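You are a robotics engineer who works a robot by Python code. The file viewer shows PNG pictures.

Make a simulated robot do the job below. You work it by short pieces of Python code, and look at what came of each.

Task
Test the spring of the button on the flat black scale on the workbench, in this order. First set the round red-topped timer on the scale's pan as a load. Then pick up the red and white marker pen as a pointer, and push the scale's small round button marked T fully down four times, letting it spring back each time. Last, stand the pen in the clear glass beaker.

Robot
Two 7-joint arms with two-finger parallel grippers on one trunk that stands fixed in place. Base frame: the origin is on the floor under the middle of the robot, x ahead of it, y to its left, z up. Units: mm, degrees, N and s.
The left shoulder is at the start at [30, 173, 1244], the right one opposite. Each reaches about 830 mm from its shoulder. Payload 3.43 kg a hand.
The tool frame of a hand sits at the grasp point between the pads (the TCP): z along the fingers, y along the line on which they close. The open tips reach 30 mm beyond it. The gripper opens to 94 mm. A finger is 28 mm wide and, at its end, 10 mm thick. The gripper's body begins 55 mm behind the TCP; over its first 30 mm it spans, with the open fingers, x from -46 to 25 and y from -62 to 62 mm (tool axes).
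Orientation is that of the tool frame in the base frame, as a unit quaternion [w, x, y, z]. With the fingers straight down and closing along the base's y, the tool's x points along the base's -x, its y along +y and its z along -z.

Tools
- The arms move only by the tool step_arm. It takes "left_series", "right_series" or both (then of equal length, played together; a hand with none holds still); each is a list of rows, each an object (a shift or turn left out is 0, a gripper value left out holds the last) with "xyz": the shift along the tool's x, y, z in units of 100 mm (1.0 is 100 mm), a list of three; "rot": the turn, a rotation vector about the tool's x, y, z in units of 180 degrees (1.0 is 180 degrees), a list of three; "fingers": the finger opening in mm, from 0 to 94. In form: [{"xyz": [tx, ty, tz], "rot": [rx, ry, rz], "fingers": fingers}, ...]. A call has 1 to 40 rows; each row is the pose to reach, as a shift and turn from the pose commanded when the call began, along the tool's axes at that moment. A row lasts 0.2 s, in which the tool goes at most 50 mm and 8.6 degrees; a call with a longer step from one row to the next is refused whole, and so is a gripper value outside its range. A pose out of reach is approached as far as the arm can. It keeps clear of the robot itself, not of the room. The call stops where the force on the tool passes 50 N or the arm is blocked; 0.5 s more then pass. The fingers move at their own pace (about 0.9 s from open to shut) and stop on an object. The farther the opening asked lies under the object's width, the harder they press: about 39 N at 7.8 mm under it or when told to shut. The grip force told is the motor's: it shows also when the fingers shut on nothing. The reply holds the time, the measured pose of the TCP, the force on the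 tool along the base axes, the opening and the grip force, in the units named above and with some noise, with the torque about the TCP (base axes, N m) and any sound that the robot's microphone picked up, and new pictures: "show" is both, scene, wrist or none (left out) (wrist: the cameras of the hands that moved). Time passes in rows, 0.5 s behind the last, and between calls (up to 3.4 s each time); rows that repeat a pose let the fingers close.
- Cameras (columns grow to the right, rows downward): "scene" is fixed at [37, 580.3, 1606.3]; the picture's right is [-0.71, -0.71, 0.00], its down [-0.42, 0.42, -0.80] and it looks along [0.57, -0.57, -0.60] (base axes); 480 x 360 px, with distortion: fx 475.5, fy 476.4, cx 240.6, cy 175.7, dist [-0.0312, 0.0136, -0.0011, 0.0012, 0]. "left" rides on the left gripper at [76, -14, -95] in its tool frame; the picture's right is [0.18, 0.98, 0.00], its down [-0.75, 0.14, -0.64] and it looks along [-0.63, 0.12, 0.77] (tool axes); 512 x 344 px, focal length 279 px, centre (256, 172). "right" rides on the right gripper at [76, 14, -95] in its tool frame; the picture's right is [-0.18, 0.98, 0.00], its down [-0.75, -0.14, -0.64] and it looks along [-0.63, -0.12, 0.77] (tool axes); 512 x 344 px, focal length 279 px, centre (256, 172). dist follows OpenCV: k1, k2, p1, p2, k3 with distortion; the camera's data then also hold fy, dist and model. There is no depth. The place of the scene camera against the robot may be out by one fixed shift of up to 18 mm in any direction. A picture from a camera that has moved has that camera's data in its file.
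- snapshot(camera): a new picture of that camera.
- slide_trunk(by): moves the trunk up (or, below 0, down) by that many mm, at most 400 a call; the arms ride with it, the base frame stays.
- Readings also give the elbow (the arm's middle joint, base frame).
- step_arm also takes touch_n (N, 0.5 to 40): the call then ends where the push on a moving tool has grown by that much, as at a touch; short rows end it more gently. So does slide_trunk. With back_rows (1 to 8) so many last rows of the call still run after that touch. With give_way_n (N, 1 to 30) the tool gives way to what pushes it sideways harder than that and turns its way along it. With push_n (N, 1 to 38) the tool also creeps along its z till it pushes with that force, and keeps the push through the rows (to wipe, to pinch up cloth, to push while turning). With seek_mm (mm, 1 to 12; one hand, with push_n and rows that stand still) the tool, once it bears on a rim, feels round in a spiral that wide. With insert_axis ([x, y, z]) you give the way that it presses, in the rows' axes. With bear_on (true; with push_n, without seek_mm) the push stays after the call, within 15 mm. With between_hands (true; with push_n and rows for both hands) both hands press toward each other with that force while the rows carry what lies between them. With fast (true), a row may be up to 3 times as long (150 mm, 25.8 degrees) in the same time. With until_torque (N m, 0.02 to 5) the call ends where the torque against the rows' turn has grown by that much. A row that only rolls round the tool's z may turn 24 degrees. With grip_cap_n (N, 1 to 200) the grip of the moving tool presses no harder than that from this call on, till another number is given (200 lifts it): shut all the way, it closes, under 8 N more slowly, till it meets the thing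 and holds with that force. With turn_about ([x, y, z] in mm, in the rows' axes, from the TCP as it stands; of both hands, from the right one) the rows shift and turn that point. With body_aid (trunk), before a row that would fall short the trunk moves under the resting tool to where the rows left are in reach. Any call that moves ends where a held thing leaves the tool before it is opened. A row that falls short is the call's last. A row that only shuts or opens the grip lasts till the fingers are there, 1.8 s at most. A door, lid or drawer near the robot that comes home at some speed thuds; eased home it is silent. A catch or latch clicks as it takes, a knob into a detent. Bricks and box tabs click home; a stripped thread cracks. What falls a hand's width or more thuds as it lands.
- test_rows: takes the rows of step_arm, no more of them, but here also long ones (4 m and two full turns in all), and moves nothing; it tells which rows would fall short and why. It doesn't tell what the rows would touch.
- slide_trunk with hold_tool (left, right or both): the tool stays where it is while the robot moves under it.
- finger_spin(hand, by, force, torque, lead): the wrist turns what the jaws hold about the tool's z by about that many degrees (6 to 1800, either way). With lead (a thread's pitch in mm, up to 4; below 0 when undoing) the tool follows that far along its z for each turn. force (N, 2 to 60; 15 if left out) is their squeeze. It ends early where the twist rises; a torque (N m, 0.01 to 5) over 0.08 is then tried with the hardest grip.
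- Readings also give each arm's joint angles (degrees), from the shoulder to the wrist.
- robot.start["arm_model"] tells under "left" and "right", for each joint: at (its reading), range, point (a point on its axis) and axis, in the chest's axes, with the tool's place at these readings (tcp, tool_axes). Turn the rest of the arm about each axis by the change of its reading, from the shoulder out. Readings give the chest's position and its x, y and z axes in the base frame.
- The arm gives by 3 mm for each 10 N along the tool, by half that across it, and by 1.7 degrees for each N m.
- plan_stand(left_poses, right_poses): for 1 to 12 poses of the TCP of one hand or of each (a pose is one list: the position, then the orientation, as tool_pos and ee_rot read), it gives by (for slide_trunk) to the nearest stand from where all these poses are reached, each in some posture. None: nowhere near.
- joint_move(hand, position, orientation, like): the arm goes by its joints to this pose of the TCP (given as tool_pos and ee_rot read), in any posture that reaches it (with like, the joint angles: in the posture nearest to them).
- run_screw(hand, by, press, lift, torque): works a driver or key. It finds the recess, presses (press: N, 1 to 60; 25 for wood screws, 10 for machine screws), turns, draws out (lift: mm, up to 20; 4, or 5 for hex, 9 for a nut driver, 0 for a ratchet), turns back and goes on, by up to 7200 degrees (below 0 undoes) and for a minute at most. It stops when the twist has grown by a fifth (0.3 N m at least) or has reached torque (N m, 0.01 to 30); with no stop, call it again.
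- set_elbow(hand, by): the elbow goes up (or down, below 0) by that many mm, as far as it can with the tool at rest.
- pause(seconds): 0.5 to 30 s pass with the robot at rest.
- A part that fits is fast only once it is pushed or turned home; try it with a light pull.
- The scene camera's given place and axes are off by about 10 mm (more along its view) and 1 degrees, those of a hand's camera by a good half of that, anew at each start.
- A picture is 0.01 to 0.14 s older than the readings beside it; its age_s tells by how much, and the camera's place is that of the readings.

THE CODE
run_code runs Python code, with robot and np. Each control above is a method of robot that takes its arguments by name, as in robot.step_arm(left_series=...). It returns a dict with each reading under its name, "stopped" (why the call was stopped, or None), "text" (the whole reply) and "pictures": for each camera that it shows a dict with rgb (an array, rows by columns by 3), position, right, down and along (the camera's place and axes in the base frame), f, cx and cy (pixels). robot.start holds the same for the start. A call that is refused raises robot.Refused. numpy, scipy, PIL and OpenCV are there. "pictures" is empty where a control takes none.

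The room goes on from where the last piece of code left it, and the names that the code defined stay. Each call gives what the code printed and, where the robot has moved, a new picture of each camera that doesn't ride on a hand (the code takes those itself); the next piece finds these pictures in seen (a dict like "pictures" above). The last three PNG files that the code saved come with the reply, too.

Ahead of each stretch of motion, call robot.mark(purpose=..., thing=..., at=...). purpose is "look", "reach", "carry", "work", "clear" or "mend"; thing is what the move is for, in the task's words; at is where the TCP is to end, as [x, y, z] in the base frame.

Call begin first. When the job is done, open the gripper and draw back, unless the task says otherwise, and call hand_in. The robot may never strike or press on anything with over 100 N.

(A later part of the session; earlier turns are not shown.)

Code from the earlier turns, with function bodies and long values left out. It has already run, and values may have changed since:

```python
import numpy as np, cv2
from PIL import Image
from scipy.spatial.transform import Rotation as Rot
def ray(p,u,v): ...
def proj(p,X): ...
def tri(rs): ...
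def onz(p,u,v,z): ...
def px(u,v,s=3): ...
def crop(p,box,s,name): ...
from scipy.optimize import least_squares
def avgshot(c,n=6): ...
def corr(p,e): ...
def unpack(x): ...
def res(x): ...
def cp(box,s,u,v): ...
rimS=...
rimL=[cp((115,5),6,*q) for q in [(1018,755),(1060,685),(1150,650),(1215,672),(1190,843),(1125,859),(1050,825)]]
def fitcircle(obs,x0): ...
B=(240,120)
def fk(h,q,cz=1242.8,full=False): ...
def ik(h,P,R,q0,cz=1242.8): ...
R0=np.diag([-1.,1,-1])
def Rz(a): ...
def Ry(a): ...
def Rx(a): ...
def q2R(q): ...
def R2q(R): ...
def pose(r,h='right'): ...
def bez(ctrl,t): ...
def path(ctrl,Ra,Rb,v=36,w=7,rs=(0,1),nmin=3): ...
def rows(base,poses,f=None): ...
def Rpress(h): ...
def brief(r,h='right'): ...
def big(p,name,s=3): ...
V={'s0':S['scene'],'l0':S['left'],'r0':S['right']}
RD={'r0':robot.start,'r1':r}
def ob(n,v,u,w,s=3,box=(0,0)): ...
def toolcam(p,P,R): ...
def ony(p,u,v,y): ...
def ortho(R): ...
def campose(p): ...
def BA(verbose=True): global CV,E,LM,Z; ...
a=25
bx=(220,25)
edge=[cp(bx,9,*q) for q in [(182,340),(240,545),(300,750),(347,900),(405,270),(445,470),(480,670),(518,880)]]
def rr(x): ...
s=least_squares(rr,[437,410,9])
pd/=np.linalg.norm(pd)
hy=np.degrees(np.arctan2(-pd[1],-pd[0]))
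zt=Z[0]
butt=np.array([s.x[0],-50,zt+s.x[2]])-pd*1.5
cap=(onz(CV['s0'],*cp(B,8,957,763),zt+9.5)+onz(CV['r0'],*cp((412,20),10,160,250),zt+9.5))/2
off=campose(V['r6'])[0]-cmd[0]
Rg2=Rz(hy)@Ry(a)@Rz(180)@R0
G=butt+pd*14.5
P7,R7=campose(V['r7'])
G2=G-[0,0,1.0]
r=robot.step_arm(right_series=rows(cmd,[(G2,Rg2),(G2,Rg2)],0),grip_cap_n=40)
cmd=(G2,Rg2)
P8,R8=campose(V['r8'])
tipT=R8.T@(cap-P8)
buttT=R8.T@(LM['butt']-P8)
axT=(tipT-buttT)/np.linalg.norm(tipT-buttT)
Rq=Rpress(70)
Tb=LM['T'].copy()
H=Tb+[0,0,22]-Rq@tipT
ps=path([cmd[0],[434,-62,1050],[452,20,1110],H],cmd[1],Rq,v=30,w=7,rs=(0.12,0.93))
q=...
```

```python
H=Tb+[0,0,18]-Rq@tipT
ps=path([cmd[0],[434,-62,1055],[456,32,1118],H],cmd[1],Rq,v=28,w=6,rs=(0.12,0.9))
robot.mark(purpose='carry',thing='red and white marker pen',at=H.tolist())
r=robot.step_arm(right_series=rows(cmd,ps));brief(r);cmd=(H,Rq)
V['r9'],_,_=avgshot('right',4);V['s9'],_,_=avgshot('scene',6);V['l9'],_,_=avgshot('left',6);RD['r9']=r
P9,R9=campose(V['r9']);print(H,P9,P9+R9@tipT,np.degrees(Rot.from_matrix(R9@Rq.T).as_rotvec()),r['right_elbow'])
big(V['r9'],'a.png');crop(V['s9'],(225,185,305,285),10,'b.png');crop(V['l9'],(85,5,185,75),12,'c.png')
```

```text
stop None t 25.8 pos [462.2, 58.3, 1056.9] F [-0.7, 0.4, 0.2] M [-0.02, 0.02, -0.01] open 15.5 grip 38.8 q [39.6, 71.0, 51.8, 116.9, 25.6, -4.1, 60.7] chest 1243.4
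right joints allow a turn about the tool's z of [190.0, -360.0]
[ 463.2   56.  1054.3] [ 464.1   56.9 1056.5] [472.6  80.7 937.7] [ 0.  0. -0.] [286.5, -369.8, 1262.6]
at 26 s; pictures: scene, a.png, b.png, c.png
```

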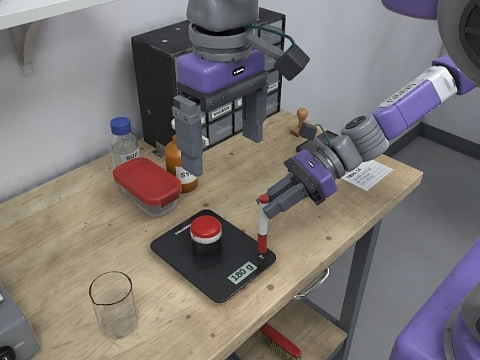

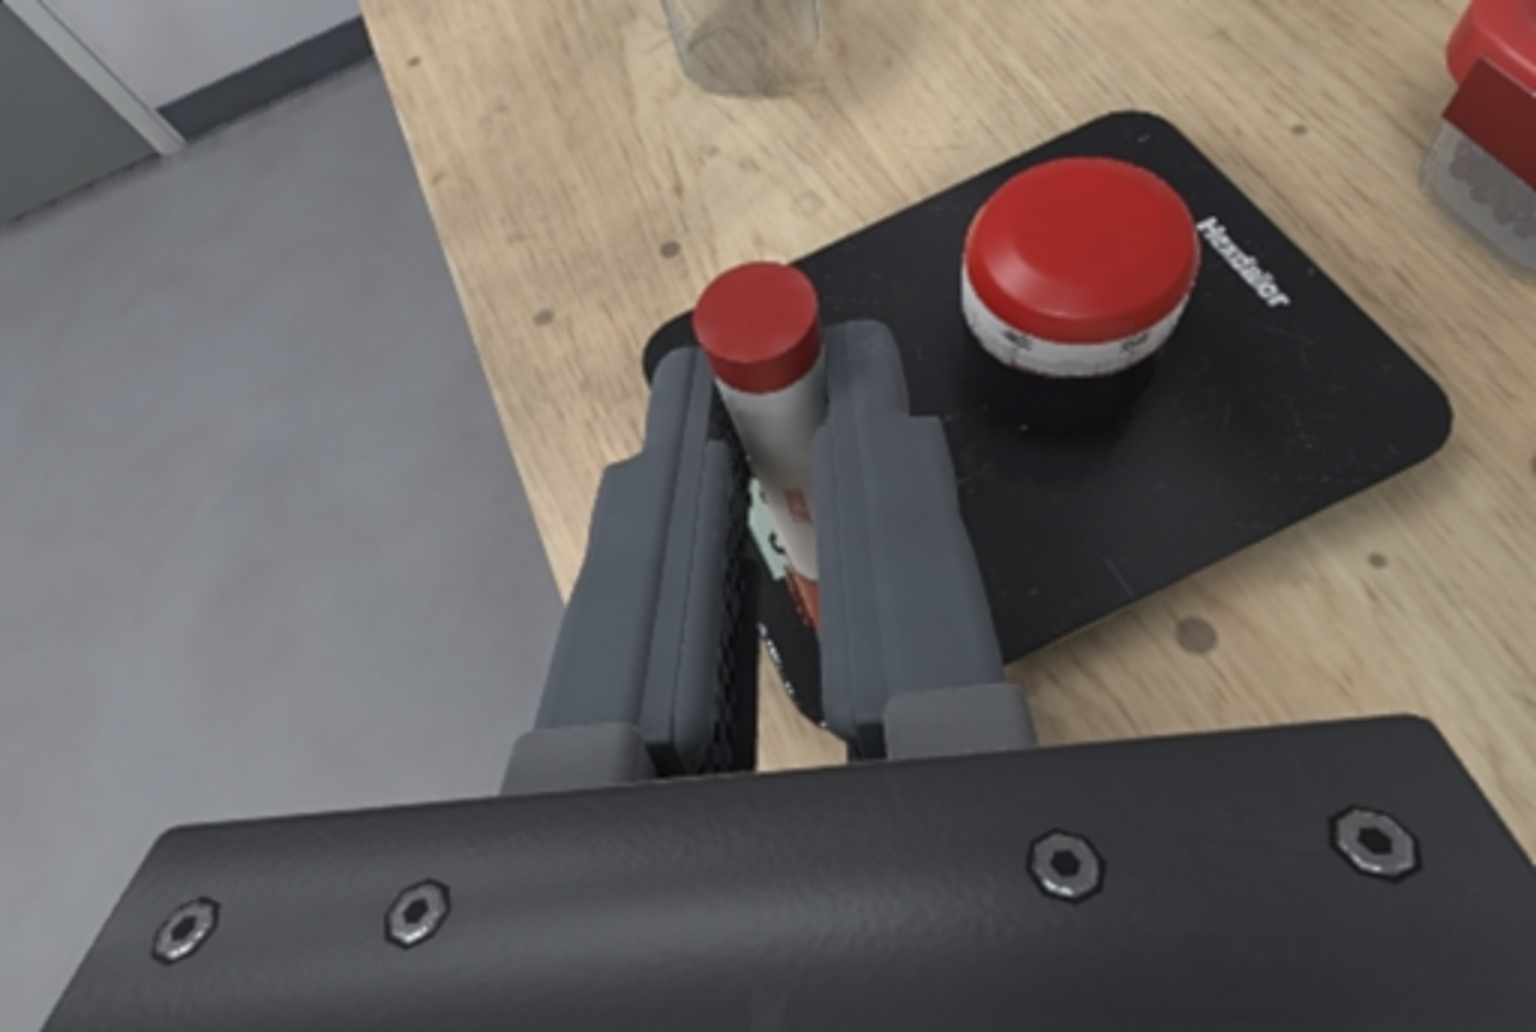

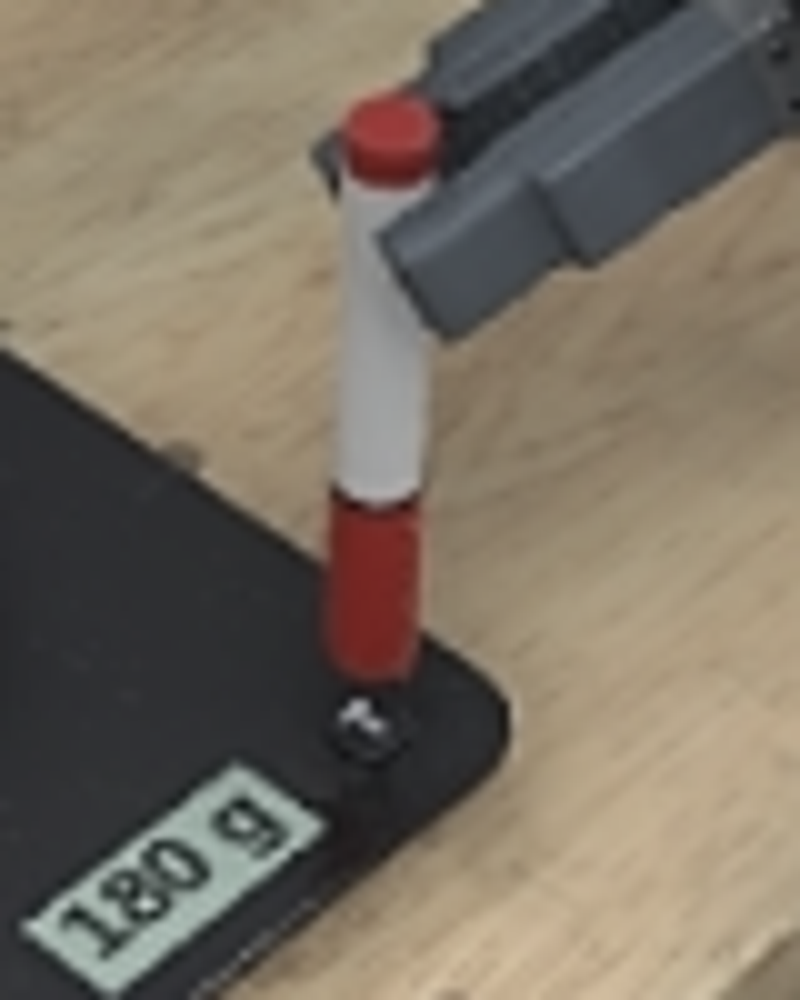

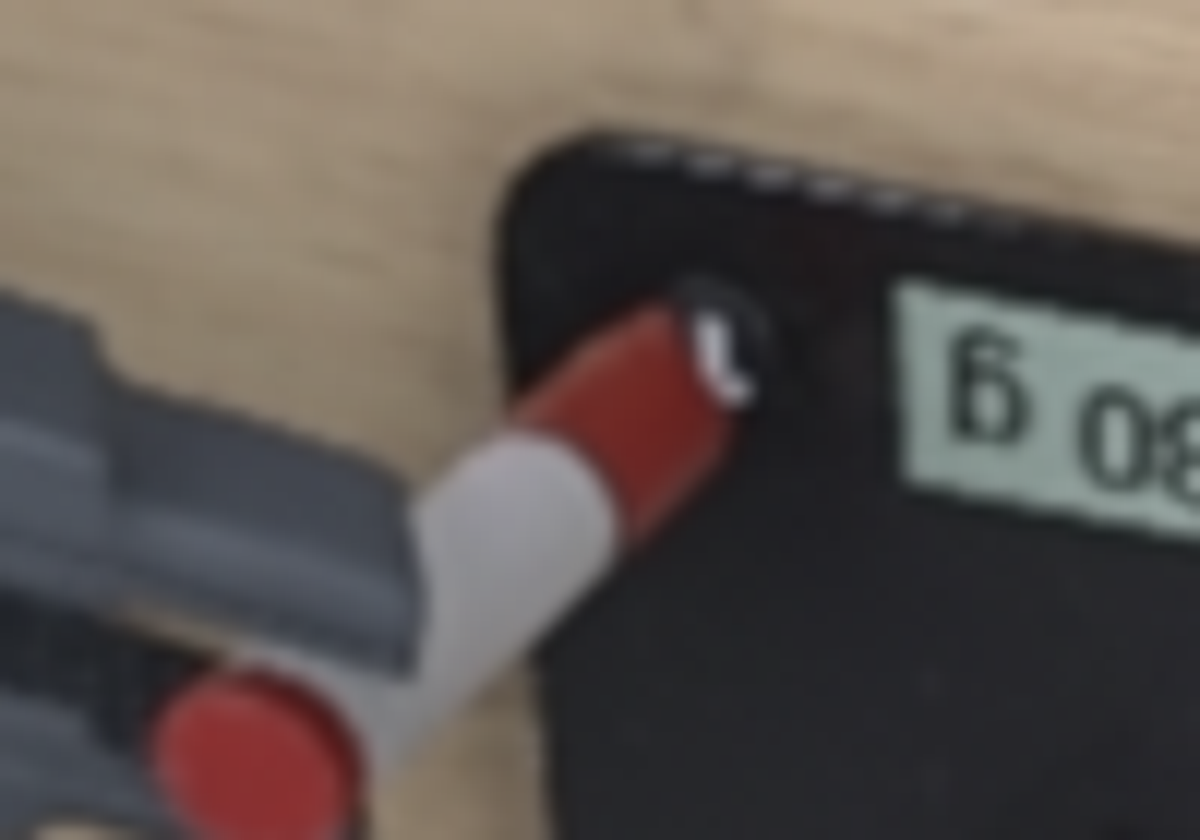

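```python
for n,q in dict(k2=(670,249),k3=(544,317),k4=(1195,635),k13=(1377,560),k10=(1299,129),d3=(775,580),butt2=(757,313)).items(): ob(n,'r9',*q)
ob('butt2','s0',392,126,10,(225,185));ob('butt2','l9',245,762,12,(85,5))
ob('d3','l9',893,282,12,(85,5));ob('d2','l9',905,485,12,(85,5));ob('T','l9',711,350,12,(85,5))
print(V['l0']['position'],V['l9']['position'])
BA(False)
print(LM['T'],LM['butt2'],P9+R9@buttT,P9+R9@tipT,[LM[k] for k in('d1','d2','d3','d4')])
def overlay(p,cam,box,s,name,circs,gain=1):
    x0,y0,x1,y1=box
    im=np.array(Image.fromarray(p['rgb'][y0:y1,x0:x1]).resize(((x1-x0)*s,(y1-y0)*s),Image.BICUBIC))
    im=(255*(im/255.)**(1/gain)).astype(np.uint8).copy()
    for c,rad,col in circs:
        pts=np.array([(proj(cam,c+rad*np.array([np.cos(t),np.sin(t),0]))-[x0,y0]+.5)*s-.5 for t in np.linspace(0,2*np.pi,40)])
        cv2.polylines(im,[pts.round().astype(np.int32)],True,col,1,cv2.LINE_AA)
    Image.fromarray(im).save(name)
cs=[(LM['T'],8,(0,255,0)),(P9+R9@tipT,8,(255,255,0)),(P9+R9@buttT,8.5,(255,255,0))]
overlay(V['s9'],CV['s0'],(240,225,285,275),18,'a.png',cs,1.5);overlay(V['l9'],CV['l9'],(90,10,170,80),13,'b.png',cs,1.5);overlay(V['l0'],CV['l0'],(120,12,170,55),18,'c.png',cs[:1],2)
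```

```text
[ 322.5  234.2 1405.5] [ 322.5  234.2 1405.5]
cost 34.799823182279944 {'scene': array([-7.4, -1.4, -8.5,  0.5,  0.8,  0.1]), 'left': array([-1.6, -2.8, -0.8, -0.4,  0.4,  0. ]), 'right': array([-1. , -3. ,  4.6, -0.5, -0.5, -0.7])} Z [898.9 917.2] [0.6 1.1] [ 13.5  28.   23.7 -64.1  21.4  39. ]
k1 [420.8 113.3 898.9] {'s0': 1.1, 'l0': 0.6}
[471.4  80.6 919.3] [ 472.5   80.  1070.6] [ 472.8   81.  1071.3] [472.6  80.7 937.7] [array([483.6, 166.1, 917.2]), array([484.4, 105.1, 917.1]), array([458.7, 105. , 917.2]), array([457.6, 166. , 917.2])]
at 26 s; pictures: a.png, b.png, c.png
```

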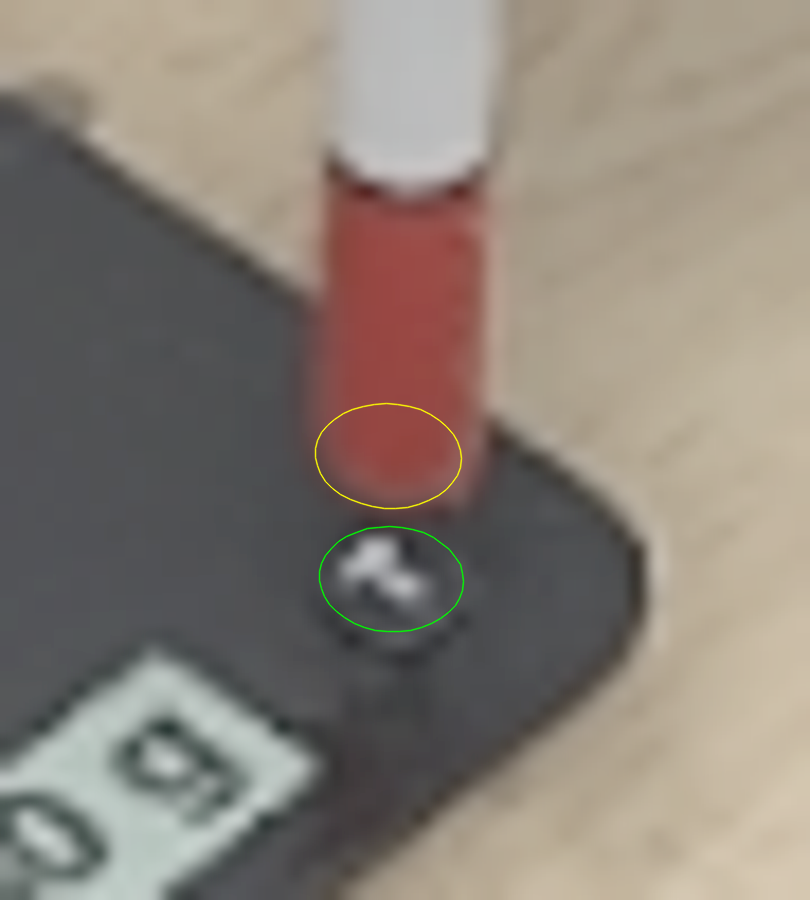

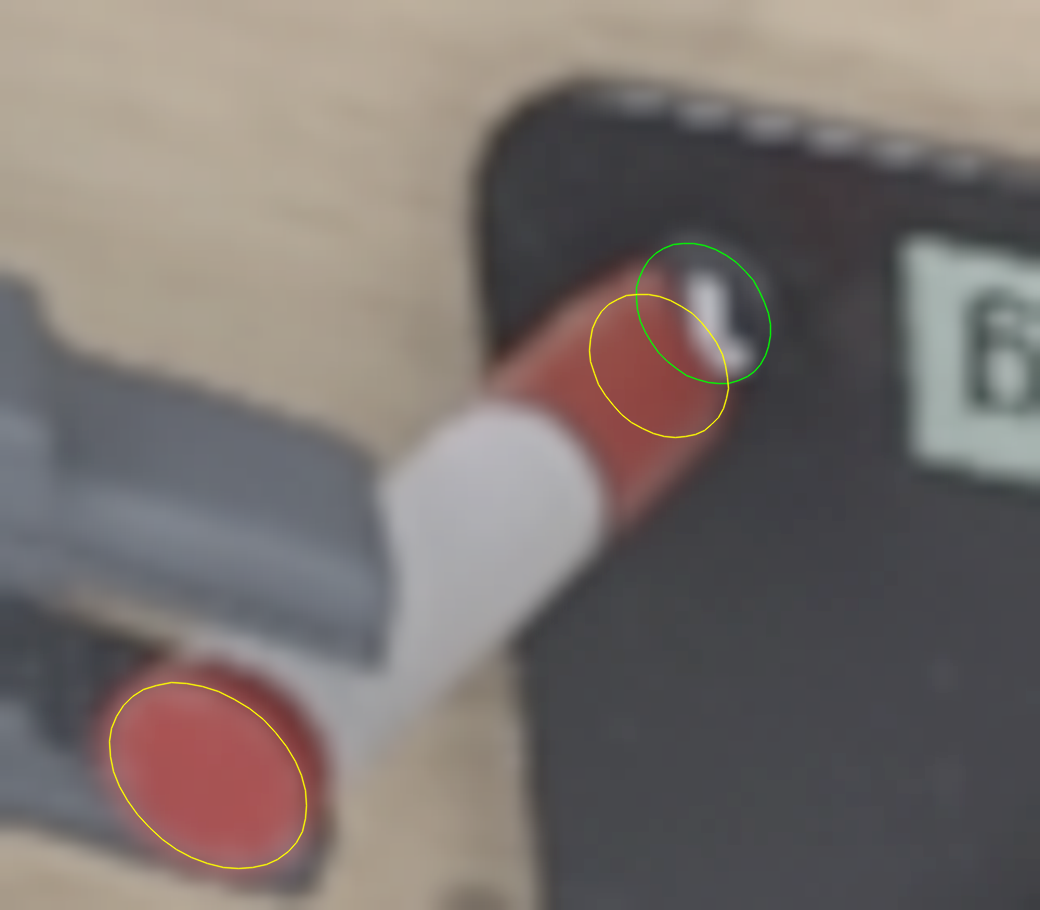

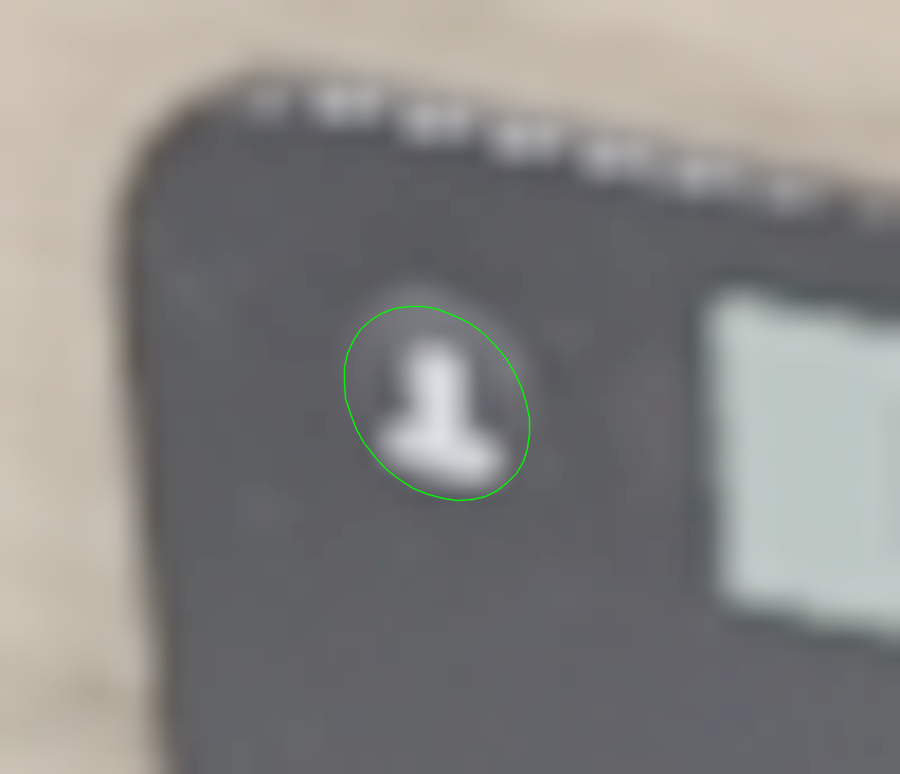

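```python
XY=H+[-0.7,0,0]
def at(d): return (XY-[0,0,d],Rq)
robot.mark(purpose='work',thing="scale's small round button marked T",at=at(23)[0].tolist())
ps=[at(d) for d in [4,9,13.5,16.5,18.5,20,21]]
r=robot.step_arm(right_series=rows(cmd,ps),touch_n=18);brief(r);cmd=ps[-1]
def look(tag):
    V['r'+tag],_,_=avgshot('right',4);V['s'+tag],_,_=avgshot('scene',6);RD['r'+tag]=r
    P,R=campose(V['r'+tag]);print('tcp',P,'tip',np.round(P+R@tipT,2).tolist())
    big(V['r'+tag],'a.png',2);overlay(V['s'+tag],CV['s0'],(222,225,285,290),15,'b.png',[],1.5)
look('10')
```

```text
stop None t 27.4 pos [459.7, 54.8, 1035.7] F [0.0, -0.8, 4.7] M [0.07, -0.08, -0.03] open 15.5 grip 38.7 q [40.9, 74.1, 50.9, 115.9, 23.7, -4.2, 59.0] chest 1243.4
right joints allow a turn about the tool's z of [190.0, -360.0]
heard click
tcp [ 462.7   56.3 1034.9] tip [471.59, 80.48, 916.24]
at 27 s; pictures: scene, a.png, b.png
```

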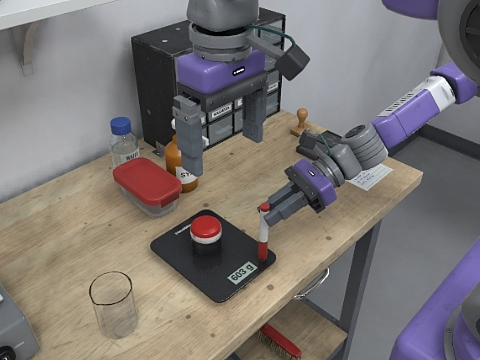

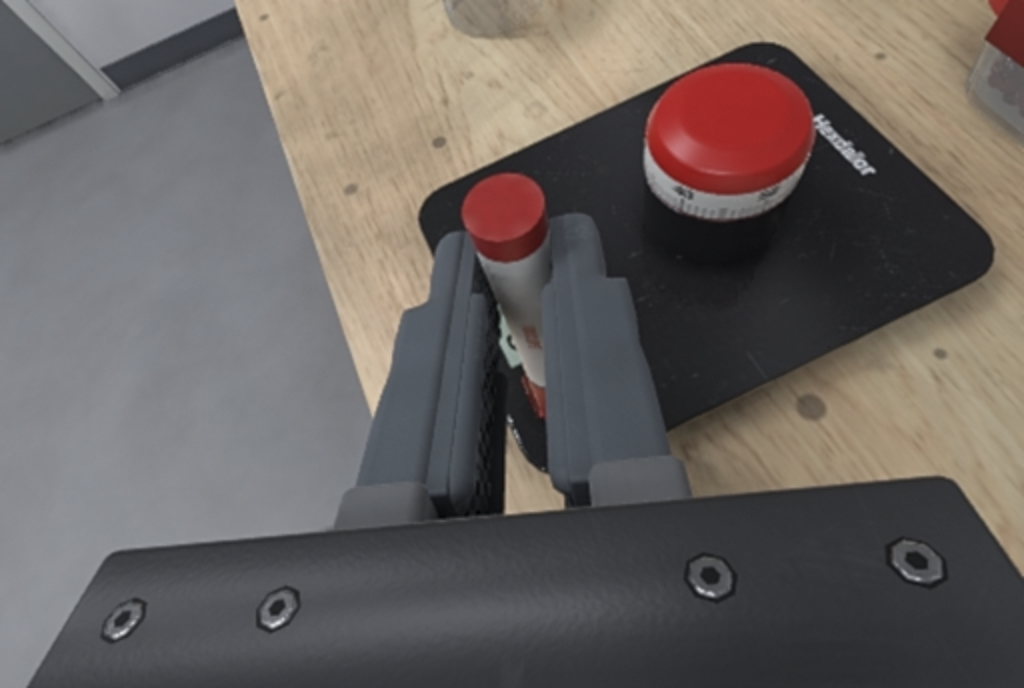

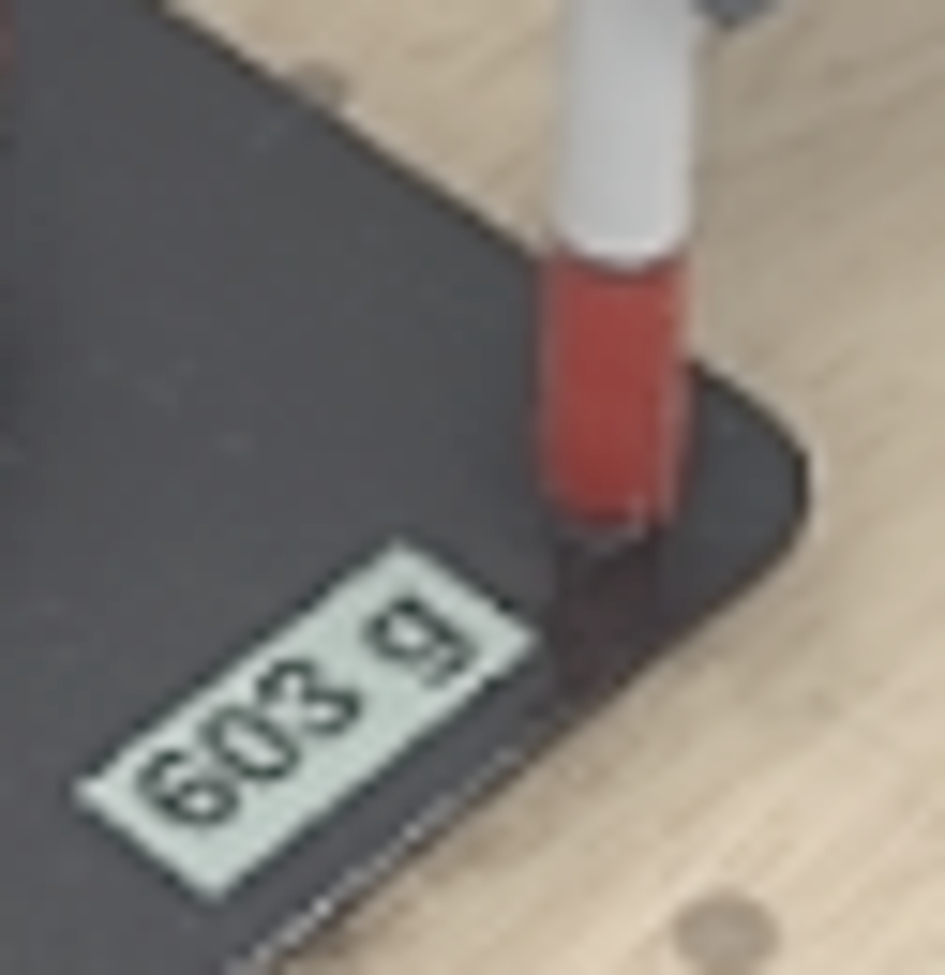

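```python
ps=[at(d) for d in [21.7,22.3]]
r=robot.step_arm(right_series=rows(cmd,ps),touch_n=16);brief(r);cmd=ps[-1]
look('11')
```

```text
stop None t 28.2 pos [459.4, 54.6, 1035.6] F [0.1, -0.9, 9.3] M [0.12, -0.09, -0.03] open 15.5 grip 39.0 q [41.1, 74.3, 51.0, 115.9, 23.6, -4.2, 58.9] chest 1244.1
right joints allow a turn about the tool's z of [190.0, -360.0]
tcp [ 462.9   55.1 1036.1] tip [472.31, 79.48, 917.5]
at 28 s; pictures: scene, a.png, b.png
```

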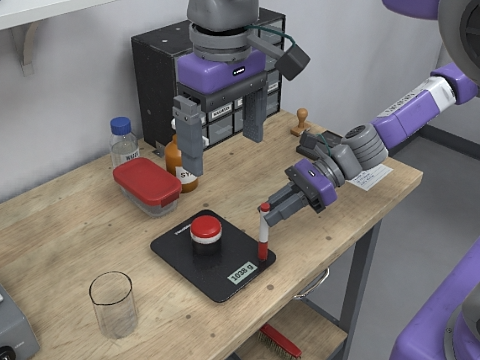

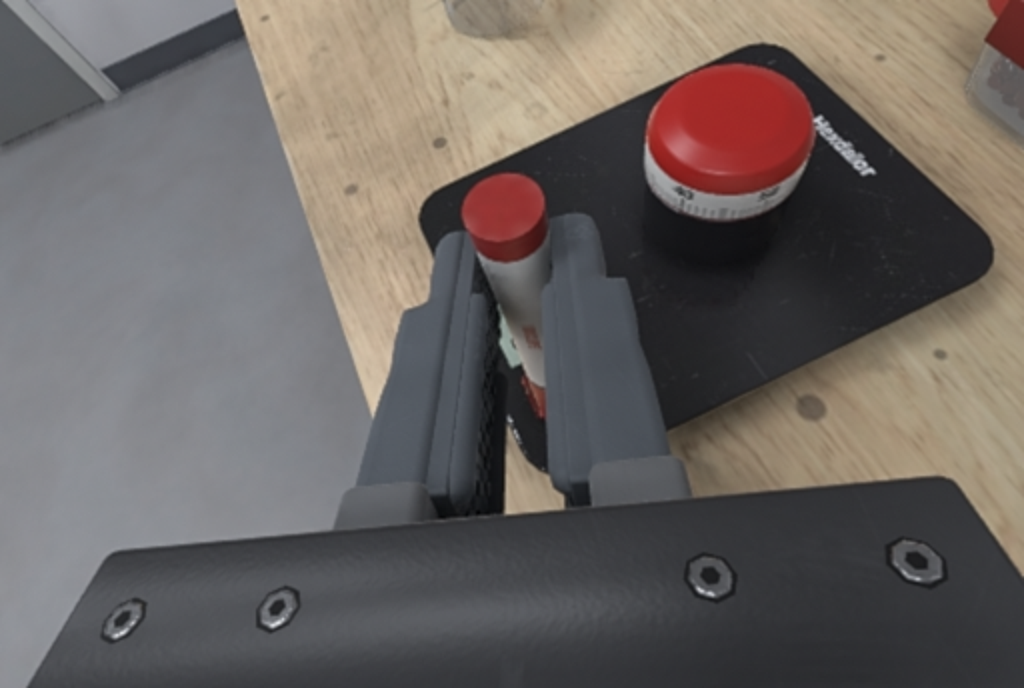

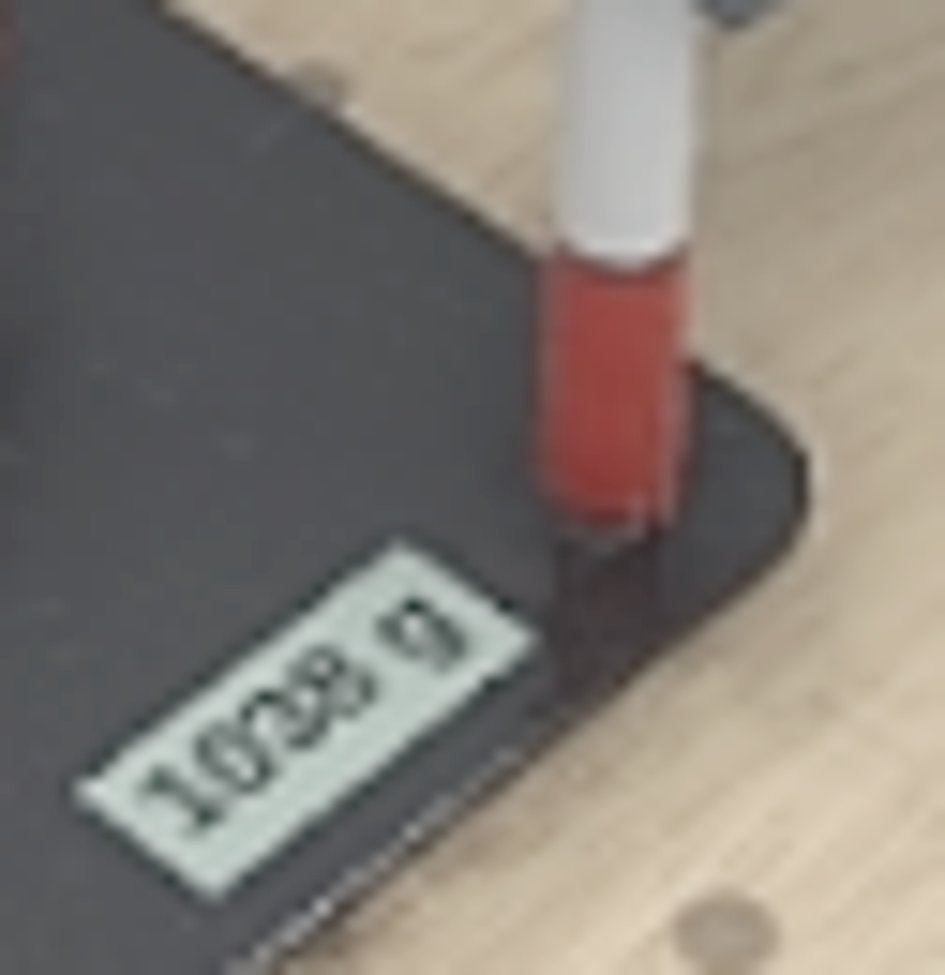

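```python
robot.mark(purpose='work',thing="scale's small round button marked T",at=at(11)[0].tolist())
ps=[at(d) for d in [18.5,14,11]]
r=robot.step_arm(right_series=rows(cmd,ps));brief(r);cmd=ps[-1]
look('12')
```

```text
stop None t 29.1 pos [461.2, 56.6, 1045.5] F [0.4, -0.1, -0.6] M [-0.02, 0.01, -0.02] open 15.5 grip 39.2 q [40.3, 72.4, 51.1, 116.3, 24.8, -3.9, 59.8] chest 1241.7
right joints allow a turn about the tool's z of [190.0, -360.0]
tcp [ 464.3   56.  1044.9] tip [472.76, 79.66, 926.16]
at 29 s; pictures: scene, a.png, b.png
```

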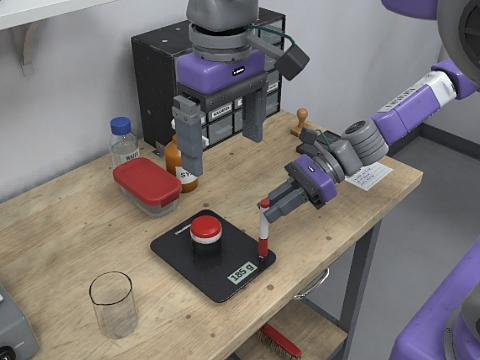

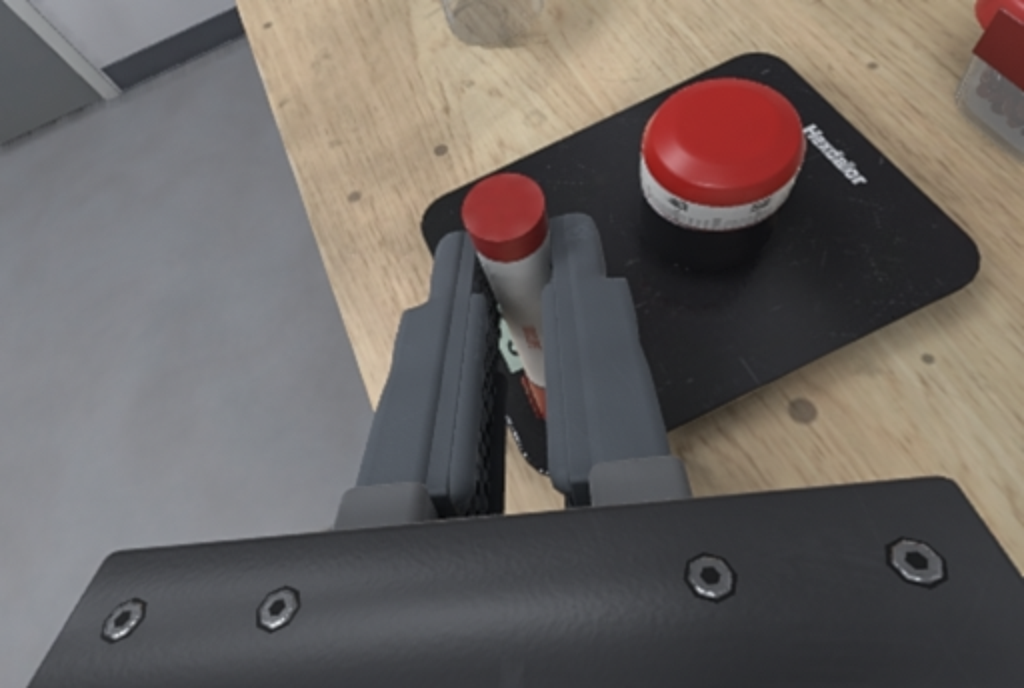

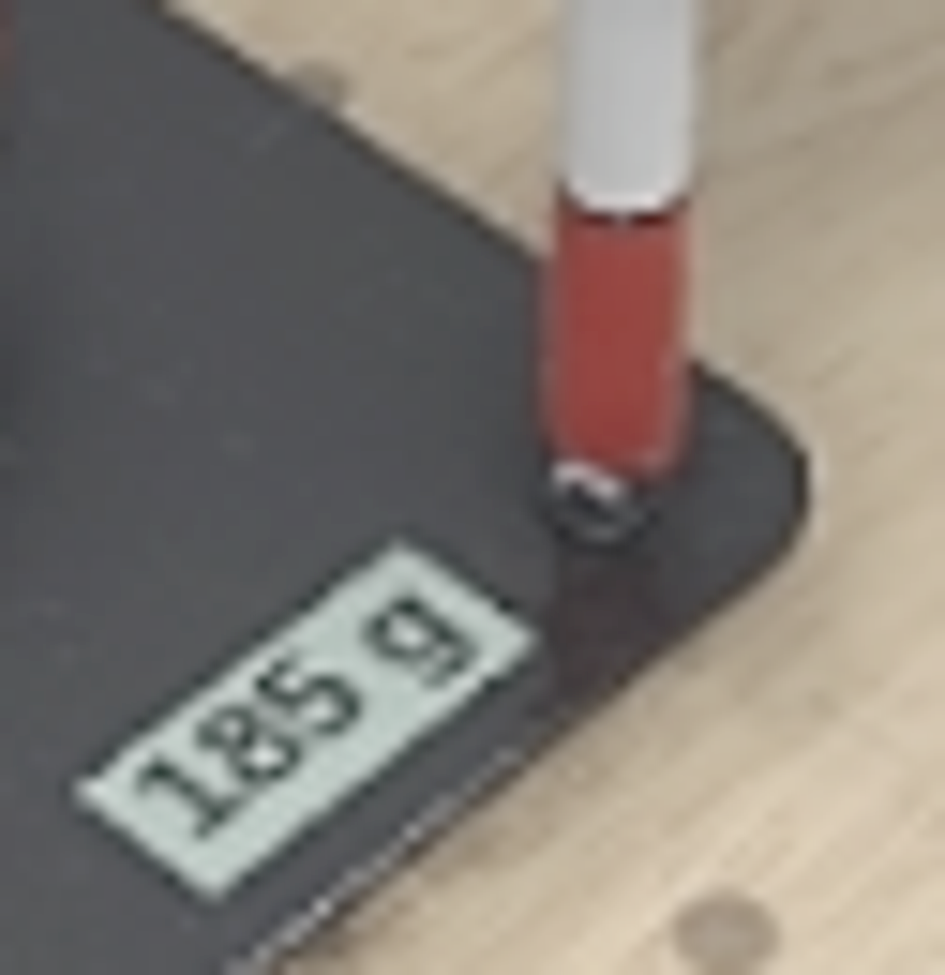

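```python
def push(tag,lift=True):
    global r,cmd
    robot.mark(purpose='work',thing="scale's small round button marked T",at=at(22.3)[0].tolist())
    ps=[at(d) for d in [15,18.5,21,22.3]]
    r=robot.step_arm(right_series=rows(cmd,ps),touch_n=20);brief(r);cmd=ps[-1]
    p=robot.snapshot(camera='scene')['pictures']['scene'];overlay(p,CV['s0'],(222,225,285,290),10,'c.png',[],1.5)
    assert r['stopped'] is None and r['right_ft_force'][2]>6
    if lift:
        robot.mark(purpose='work',thing="scale's small round button marked T",at=at(11)[0].tolist())
        ps=[at(d) for d in [18.5,14,11]]
        r=robot.step_arm(right_series=rows(cmd,ps));brief(r);cmd=ps[-1]
    look(tag)
push('13')
```

```text
stop None t 30.2 pos [460.4, 55.2, 1037.0] F [-1.3, -0.3, 9.4] M [0.09, -0.08, -0.02] open 15.5 grip 39.6 q [41.1, 74.2, 51.0, 115.9, 23.7, -4.1, 58.8] chest 1243.1
right joints allow a turn about the tool's z of [190.0, -360.0]
heard click
stop None t 31.1 pos [460.0, 56.1, 1042.6] F [-0.6, -0.4, 0.1] M [0.01, -0.01, 0.02] open 15.5 grip 39.1 q [40.5, 72.8, 51.2, 116.6, 24.7, -4.4, 59.6] chest 1244.3
right joints allow a turn about the tool's z of [190.0, -360.0]
tcp [ 462.5   55.5 1042.5] tip [471.12, 78.94, 923.74]
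at 31 s; pictures: scene, c.png, a.png, b.png
```

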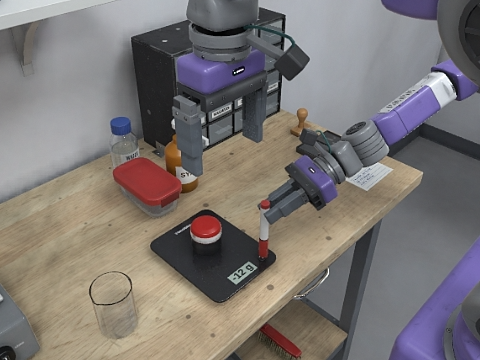

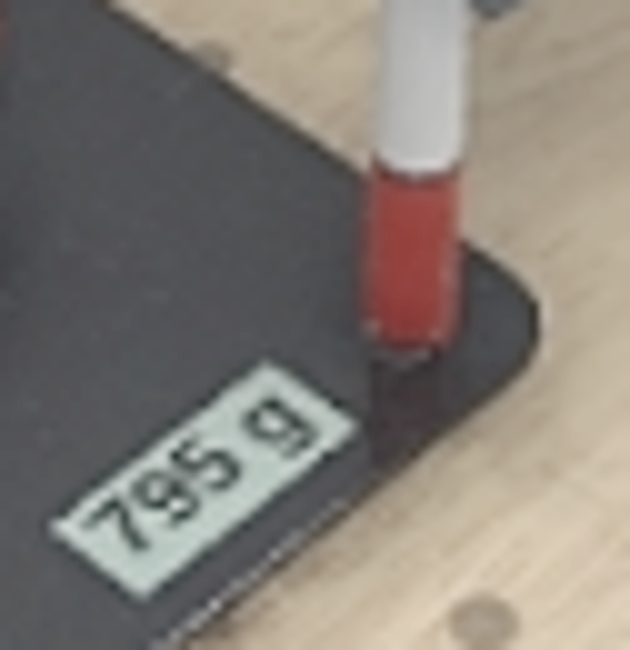

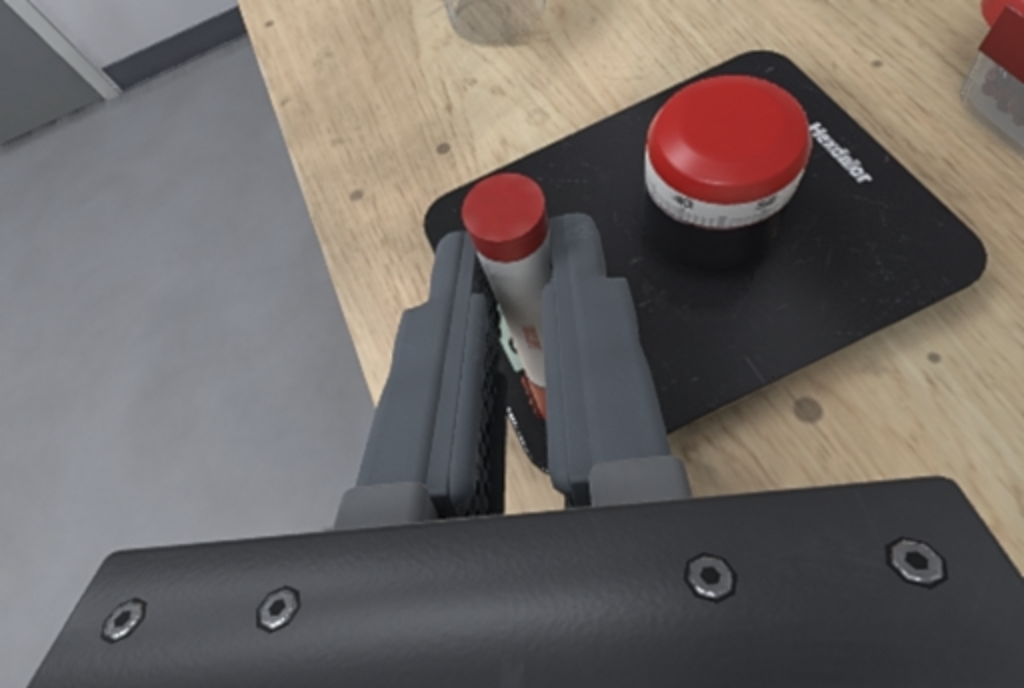

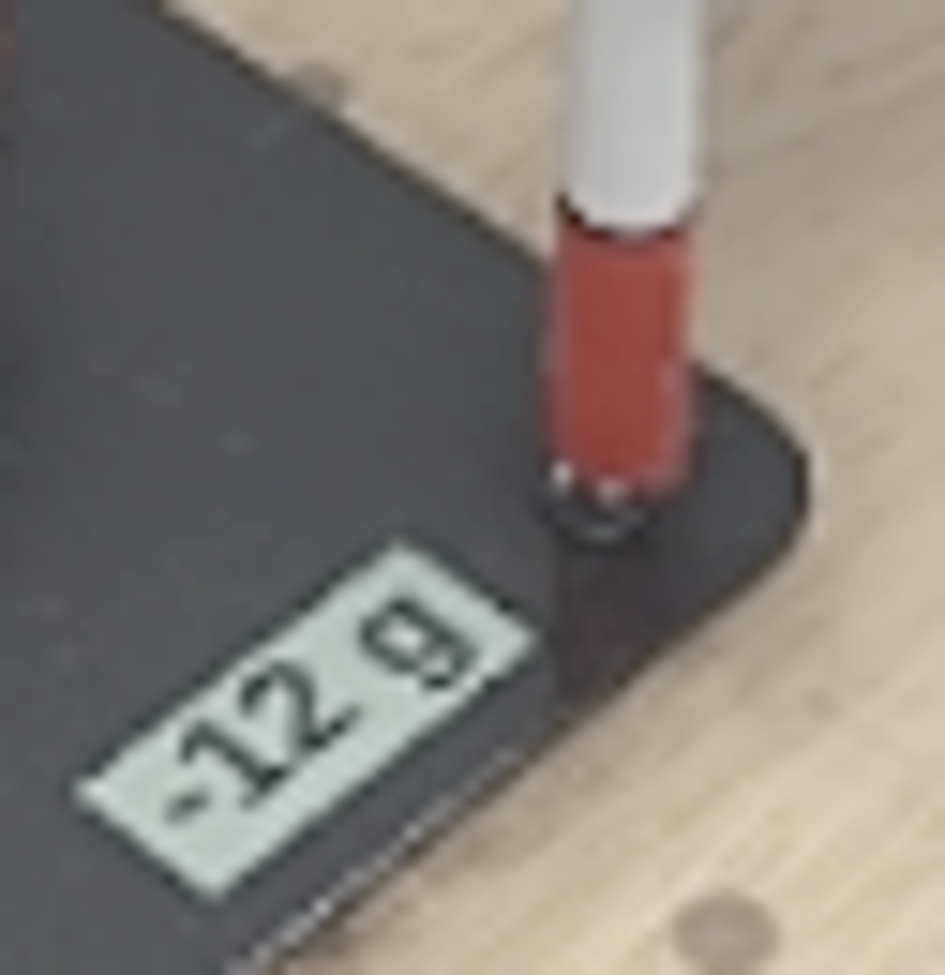

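```python
XY=XY+[0,0.6,0]
push('14')
print('beaker',fitcircle([(CV['s0'],rimS),(CV['l0'],rimL)],[540,340,1000,35]))
print([onz(CV['r9'],*px(*q),Z[0]) for q in [(688,72),(715,92),(760,97),(800,85),(818,55)]])
```

```text
stop None t 32.1 pos [459.6, 56.1, 1037.8] F [-0.5, -1.3, 9.5] M [0.04, 0.04, -0.04] open 15.5 grip 38.9 q [40.9, 74.4, 51.0, 115.8, 23.8, -4.3, 58.7] chest 1243.7
right joints allow a turn about the tool's z of [190.0, -360.0]
heard click
stop None t 33.0 pos [460.5, 56.3, 1045.7] F [0.4, -1.2, 0.0] M [-0.03, 0.02, 0.0] open 15.5 grip 38.7 q [40.3, 72.6, 51.2, 116.5, 24.9, -4.4, 59.6] chest 1242.6
right joints allow a turn about the tool's z of [190.0, -360.0]
tcp [ 461.2   56.5 1045.3] tip [469.47, 80.14, 926.51]
beaker (array([555.8, 364.5, 994.1,  34.5]), np.float64(1.7778061518111627))
[array([524.6, 364.9, 898.9]), array([530.5, 344.4, 898.9]), array([546.8, 328.8, 898.9]), array([565.2, 324.9, 898.9]), array([580.3, 337.8, 898.9])]
at 33 s; pictures: scene, c.png, a.png, b.png
```

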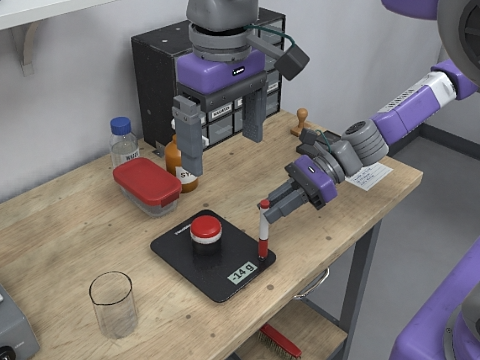

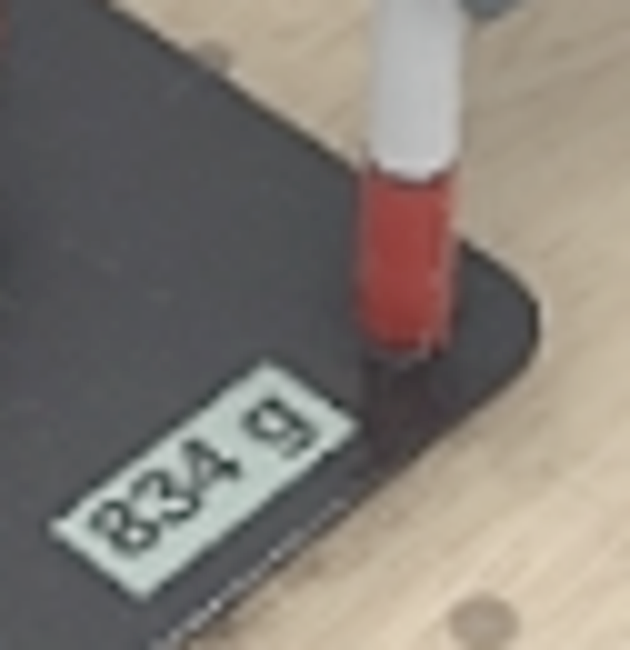

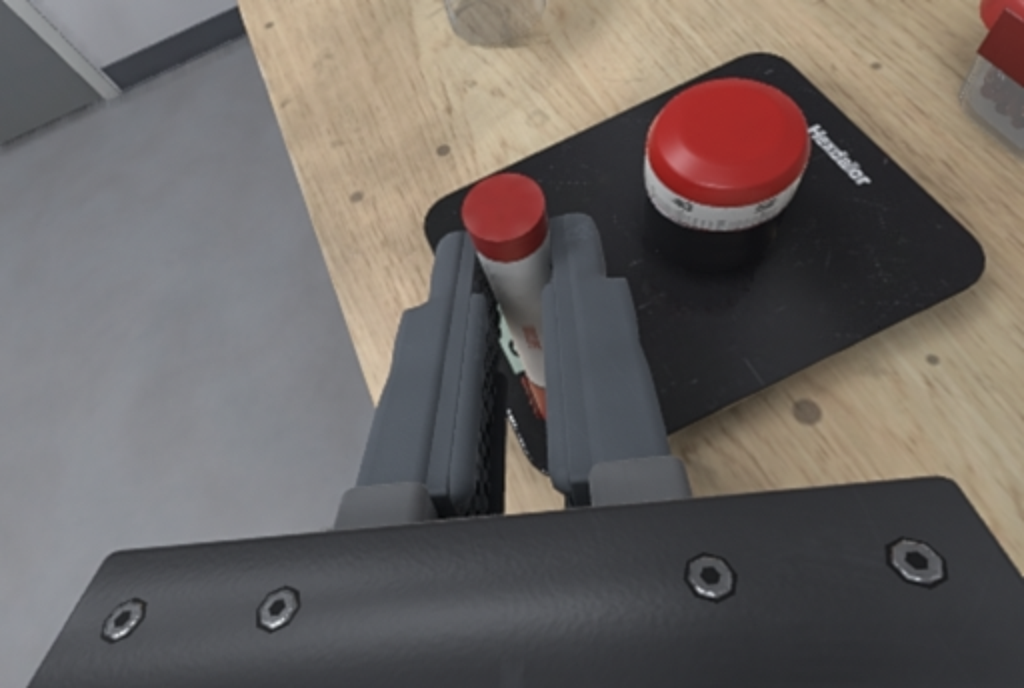

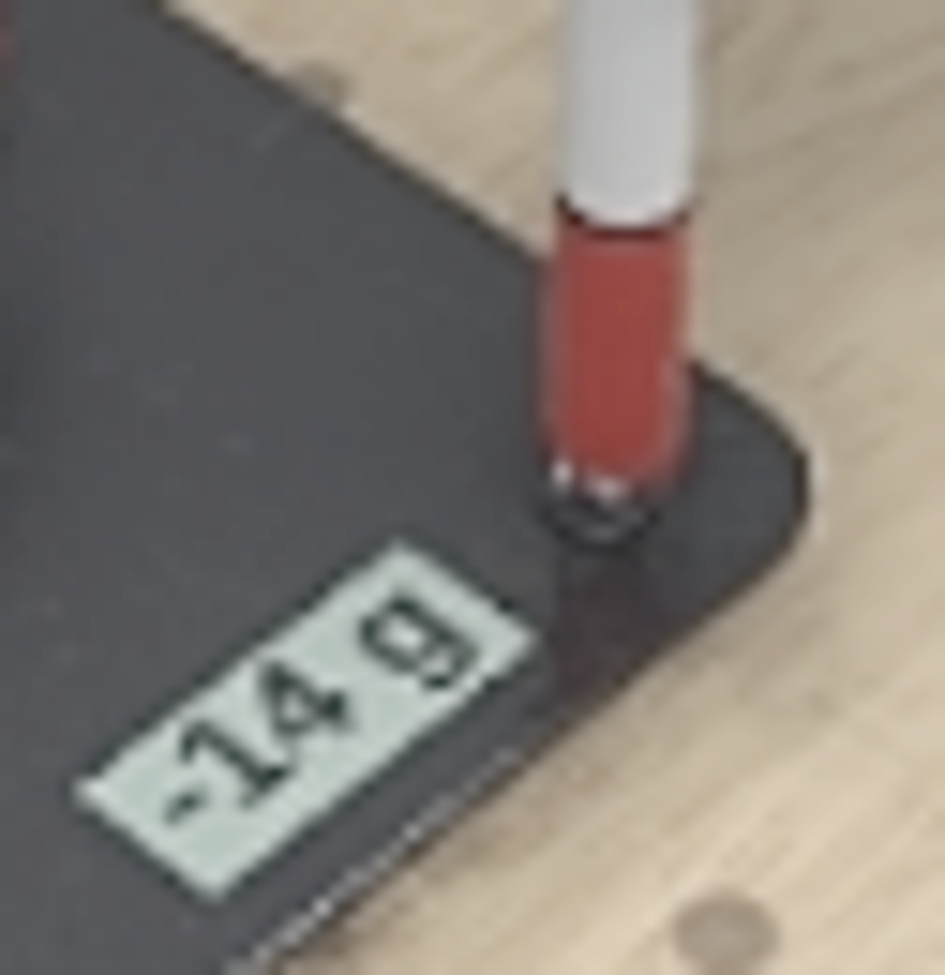

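```python
XY=XY+[0.5,0,0]
push('15')
Cb=np.array([556.,361.5,0]);hv=np.array([np.cos(np.radians(70)),np.sin(np.radians(70)),0])
HB=Cb-4*hv+[0,0,1014]-Rq@tipT
pc=path([cmd[0],[463,60,1160],[535,290,1172],HB],Rq,Rq,v=32)
Rl=Rz(70)@Ry(a+10-90)@Rz(180)@R0
LB=Cb-14*hv+[0,0,912]-Rl@tipT
pl=path([HB,LB],Rq,Rl,v=18)
for p,R in pc+pl: print(p+R@tipT,'wrist',p-205*R[:,2],round(np.linalg.norm(p-205*R[:,2]-[411,191,1282])))
print(robot.test_rows(right_series=rows(cmd,pc+pl+[(LB-[0,0,13],Rl)]))['text'])
```

```text
stop None t 34.0 pos [459.9, 55.9, 1036.4] F [-0.8, -1.9, 8.5] M [-0.01, -0.01, -0.03] open 15.5 grip 39.7 q [40.9, 74.3, 50.9, 115.8, 24.0, -4.2, 58.7] chest 1243.4
right joints allow a turn about the tool's z of [190.0, -360.0]
heard click
stop None t 35.0 pos [460.9, 57.0, 1042.9] F [-0.2, 0.4, 0.0] M [0.02, 0.03, 0.01] open 15.5 grip 38.8 q [40.2, 72.9, 51.1, 116.2, 24.9, -4.2, 59.4] chest 1243.2
right joints allow a turn about the tool's z of [190.0, -360.0]
tcp [ 462.7   57.6 1043. ] tip [471.15, 81.25, 924.23]
[471.8  81.2 934.1] wrist [ 399.7 -117.2 1139.5] 340
[473.5  87.  954.8] wrist [ 401.3 -111.3 1160.1] 326
[478.6 104.1 980.2] wrist [ 406.4  -94.3 1185.6] 301
[485.7 127.6 999.2] wrist [ 413.5  -70.7 1204.6] 273
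[ 493.9  154.4 1013. ] wrist [ 421.7  -44.  1218.4] 244
[ 502.6  182.7 1022.7] wrist [ 430.4  -15.6 1228.1] 214
[ 511.5  211.9 1029.3] wrist [ 439.3   13.5 1234.6] 186
[ 520.5  241.5 1033. ] wrist [ 448.3   43.2 1238.4] 159
[ 529.5  271.4 1034.2] wrist [ 457.3   73.  1239.6] 134
[ 538.5  301.2 1032.5] wrist [ 466.3  102.9 1237.9] 113
[ 547.1  330.7 1027. ] wrist [ 474.9  132.3 1232.4] 100
[ 552.6  350.1 1019.4] wrist [ 480.4  151.7 1224.7] 98
[ 554.6  357.7 1014. ] wrist [ 482.4  159.4 1219.4] 100
[ 554.5  357.3 1008.7] wrist [ 482.9  160.7 1215.9] 102
[554.1 356.2 996.7] wrist [ 484.   163.5 1208.2] 107
[553.5 354.7 979.6] wrist [ 485.5  167.9 1196.9] 115
[552.9 353.1 962.5] wrist [ 487.1  172.3 1185.5] 124
[552.4 351.5 945.6] wrist [ 488.8  176.9 1174.1] 134
[551.8 349.9 928.7] wrist [ 490.5  181.6 1162.6] 144
[551.4 348.8 917.1] wrist [ 491.8  185.  1154.5] 151
[551.2 348.3 912. ] wrist [ 492.3  186.5 1150.9] 154
every row is in reach
at 35 s; pictures: scene, c.png, a.png, b.png
```

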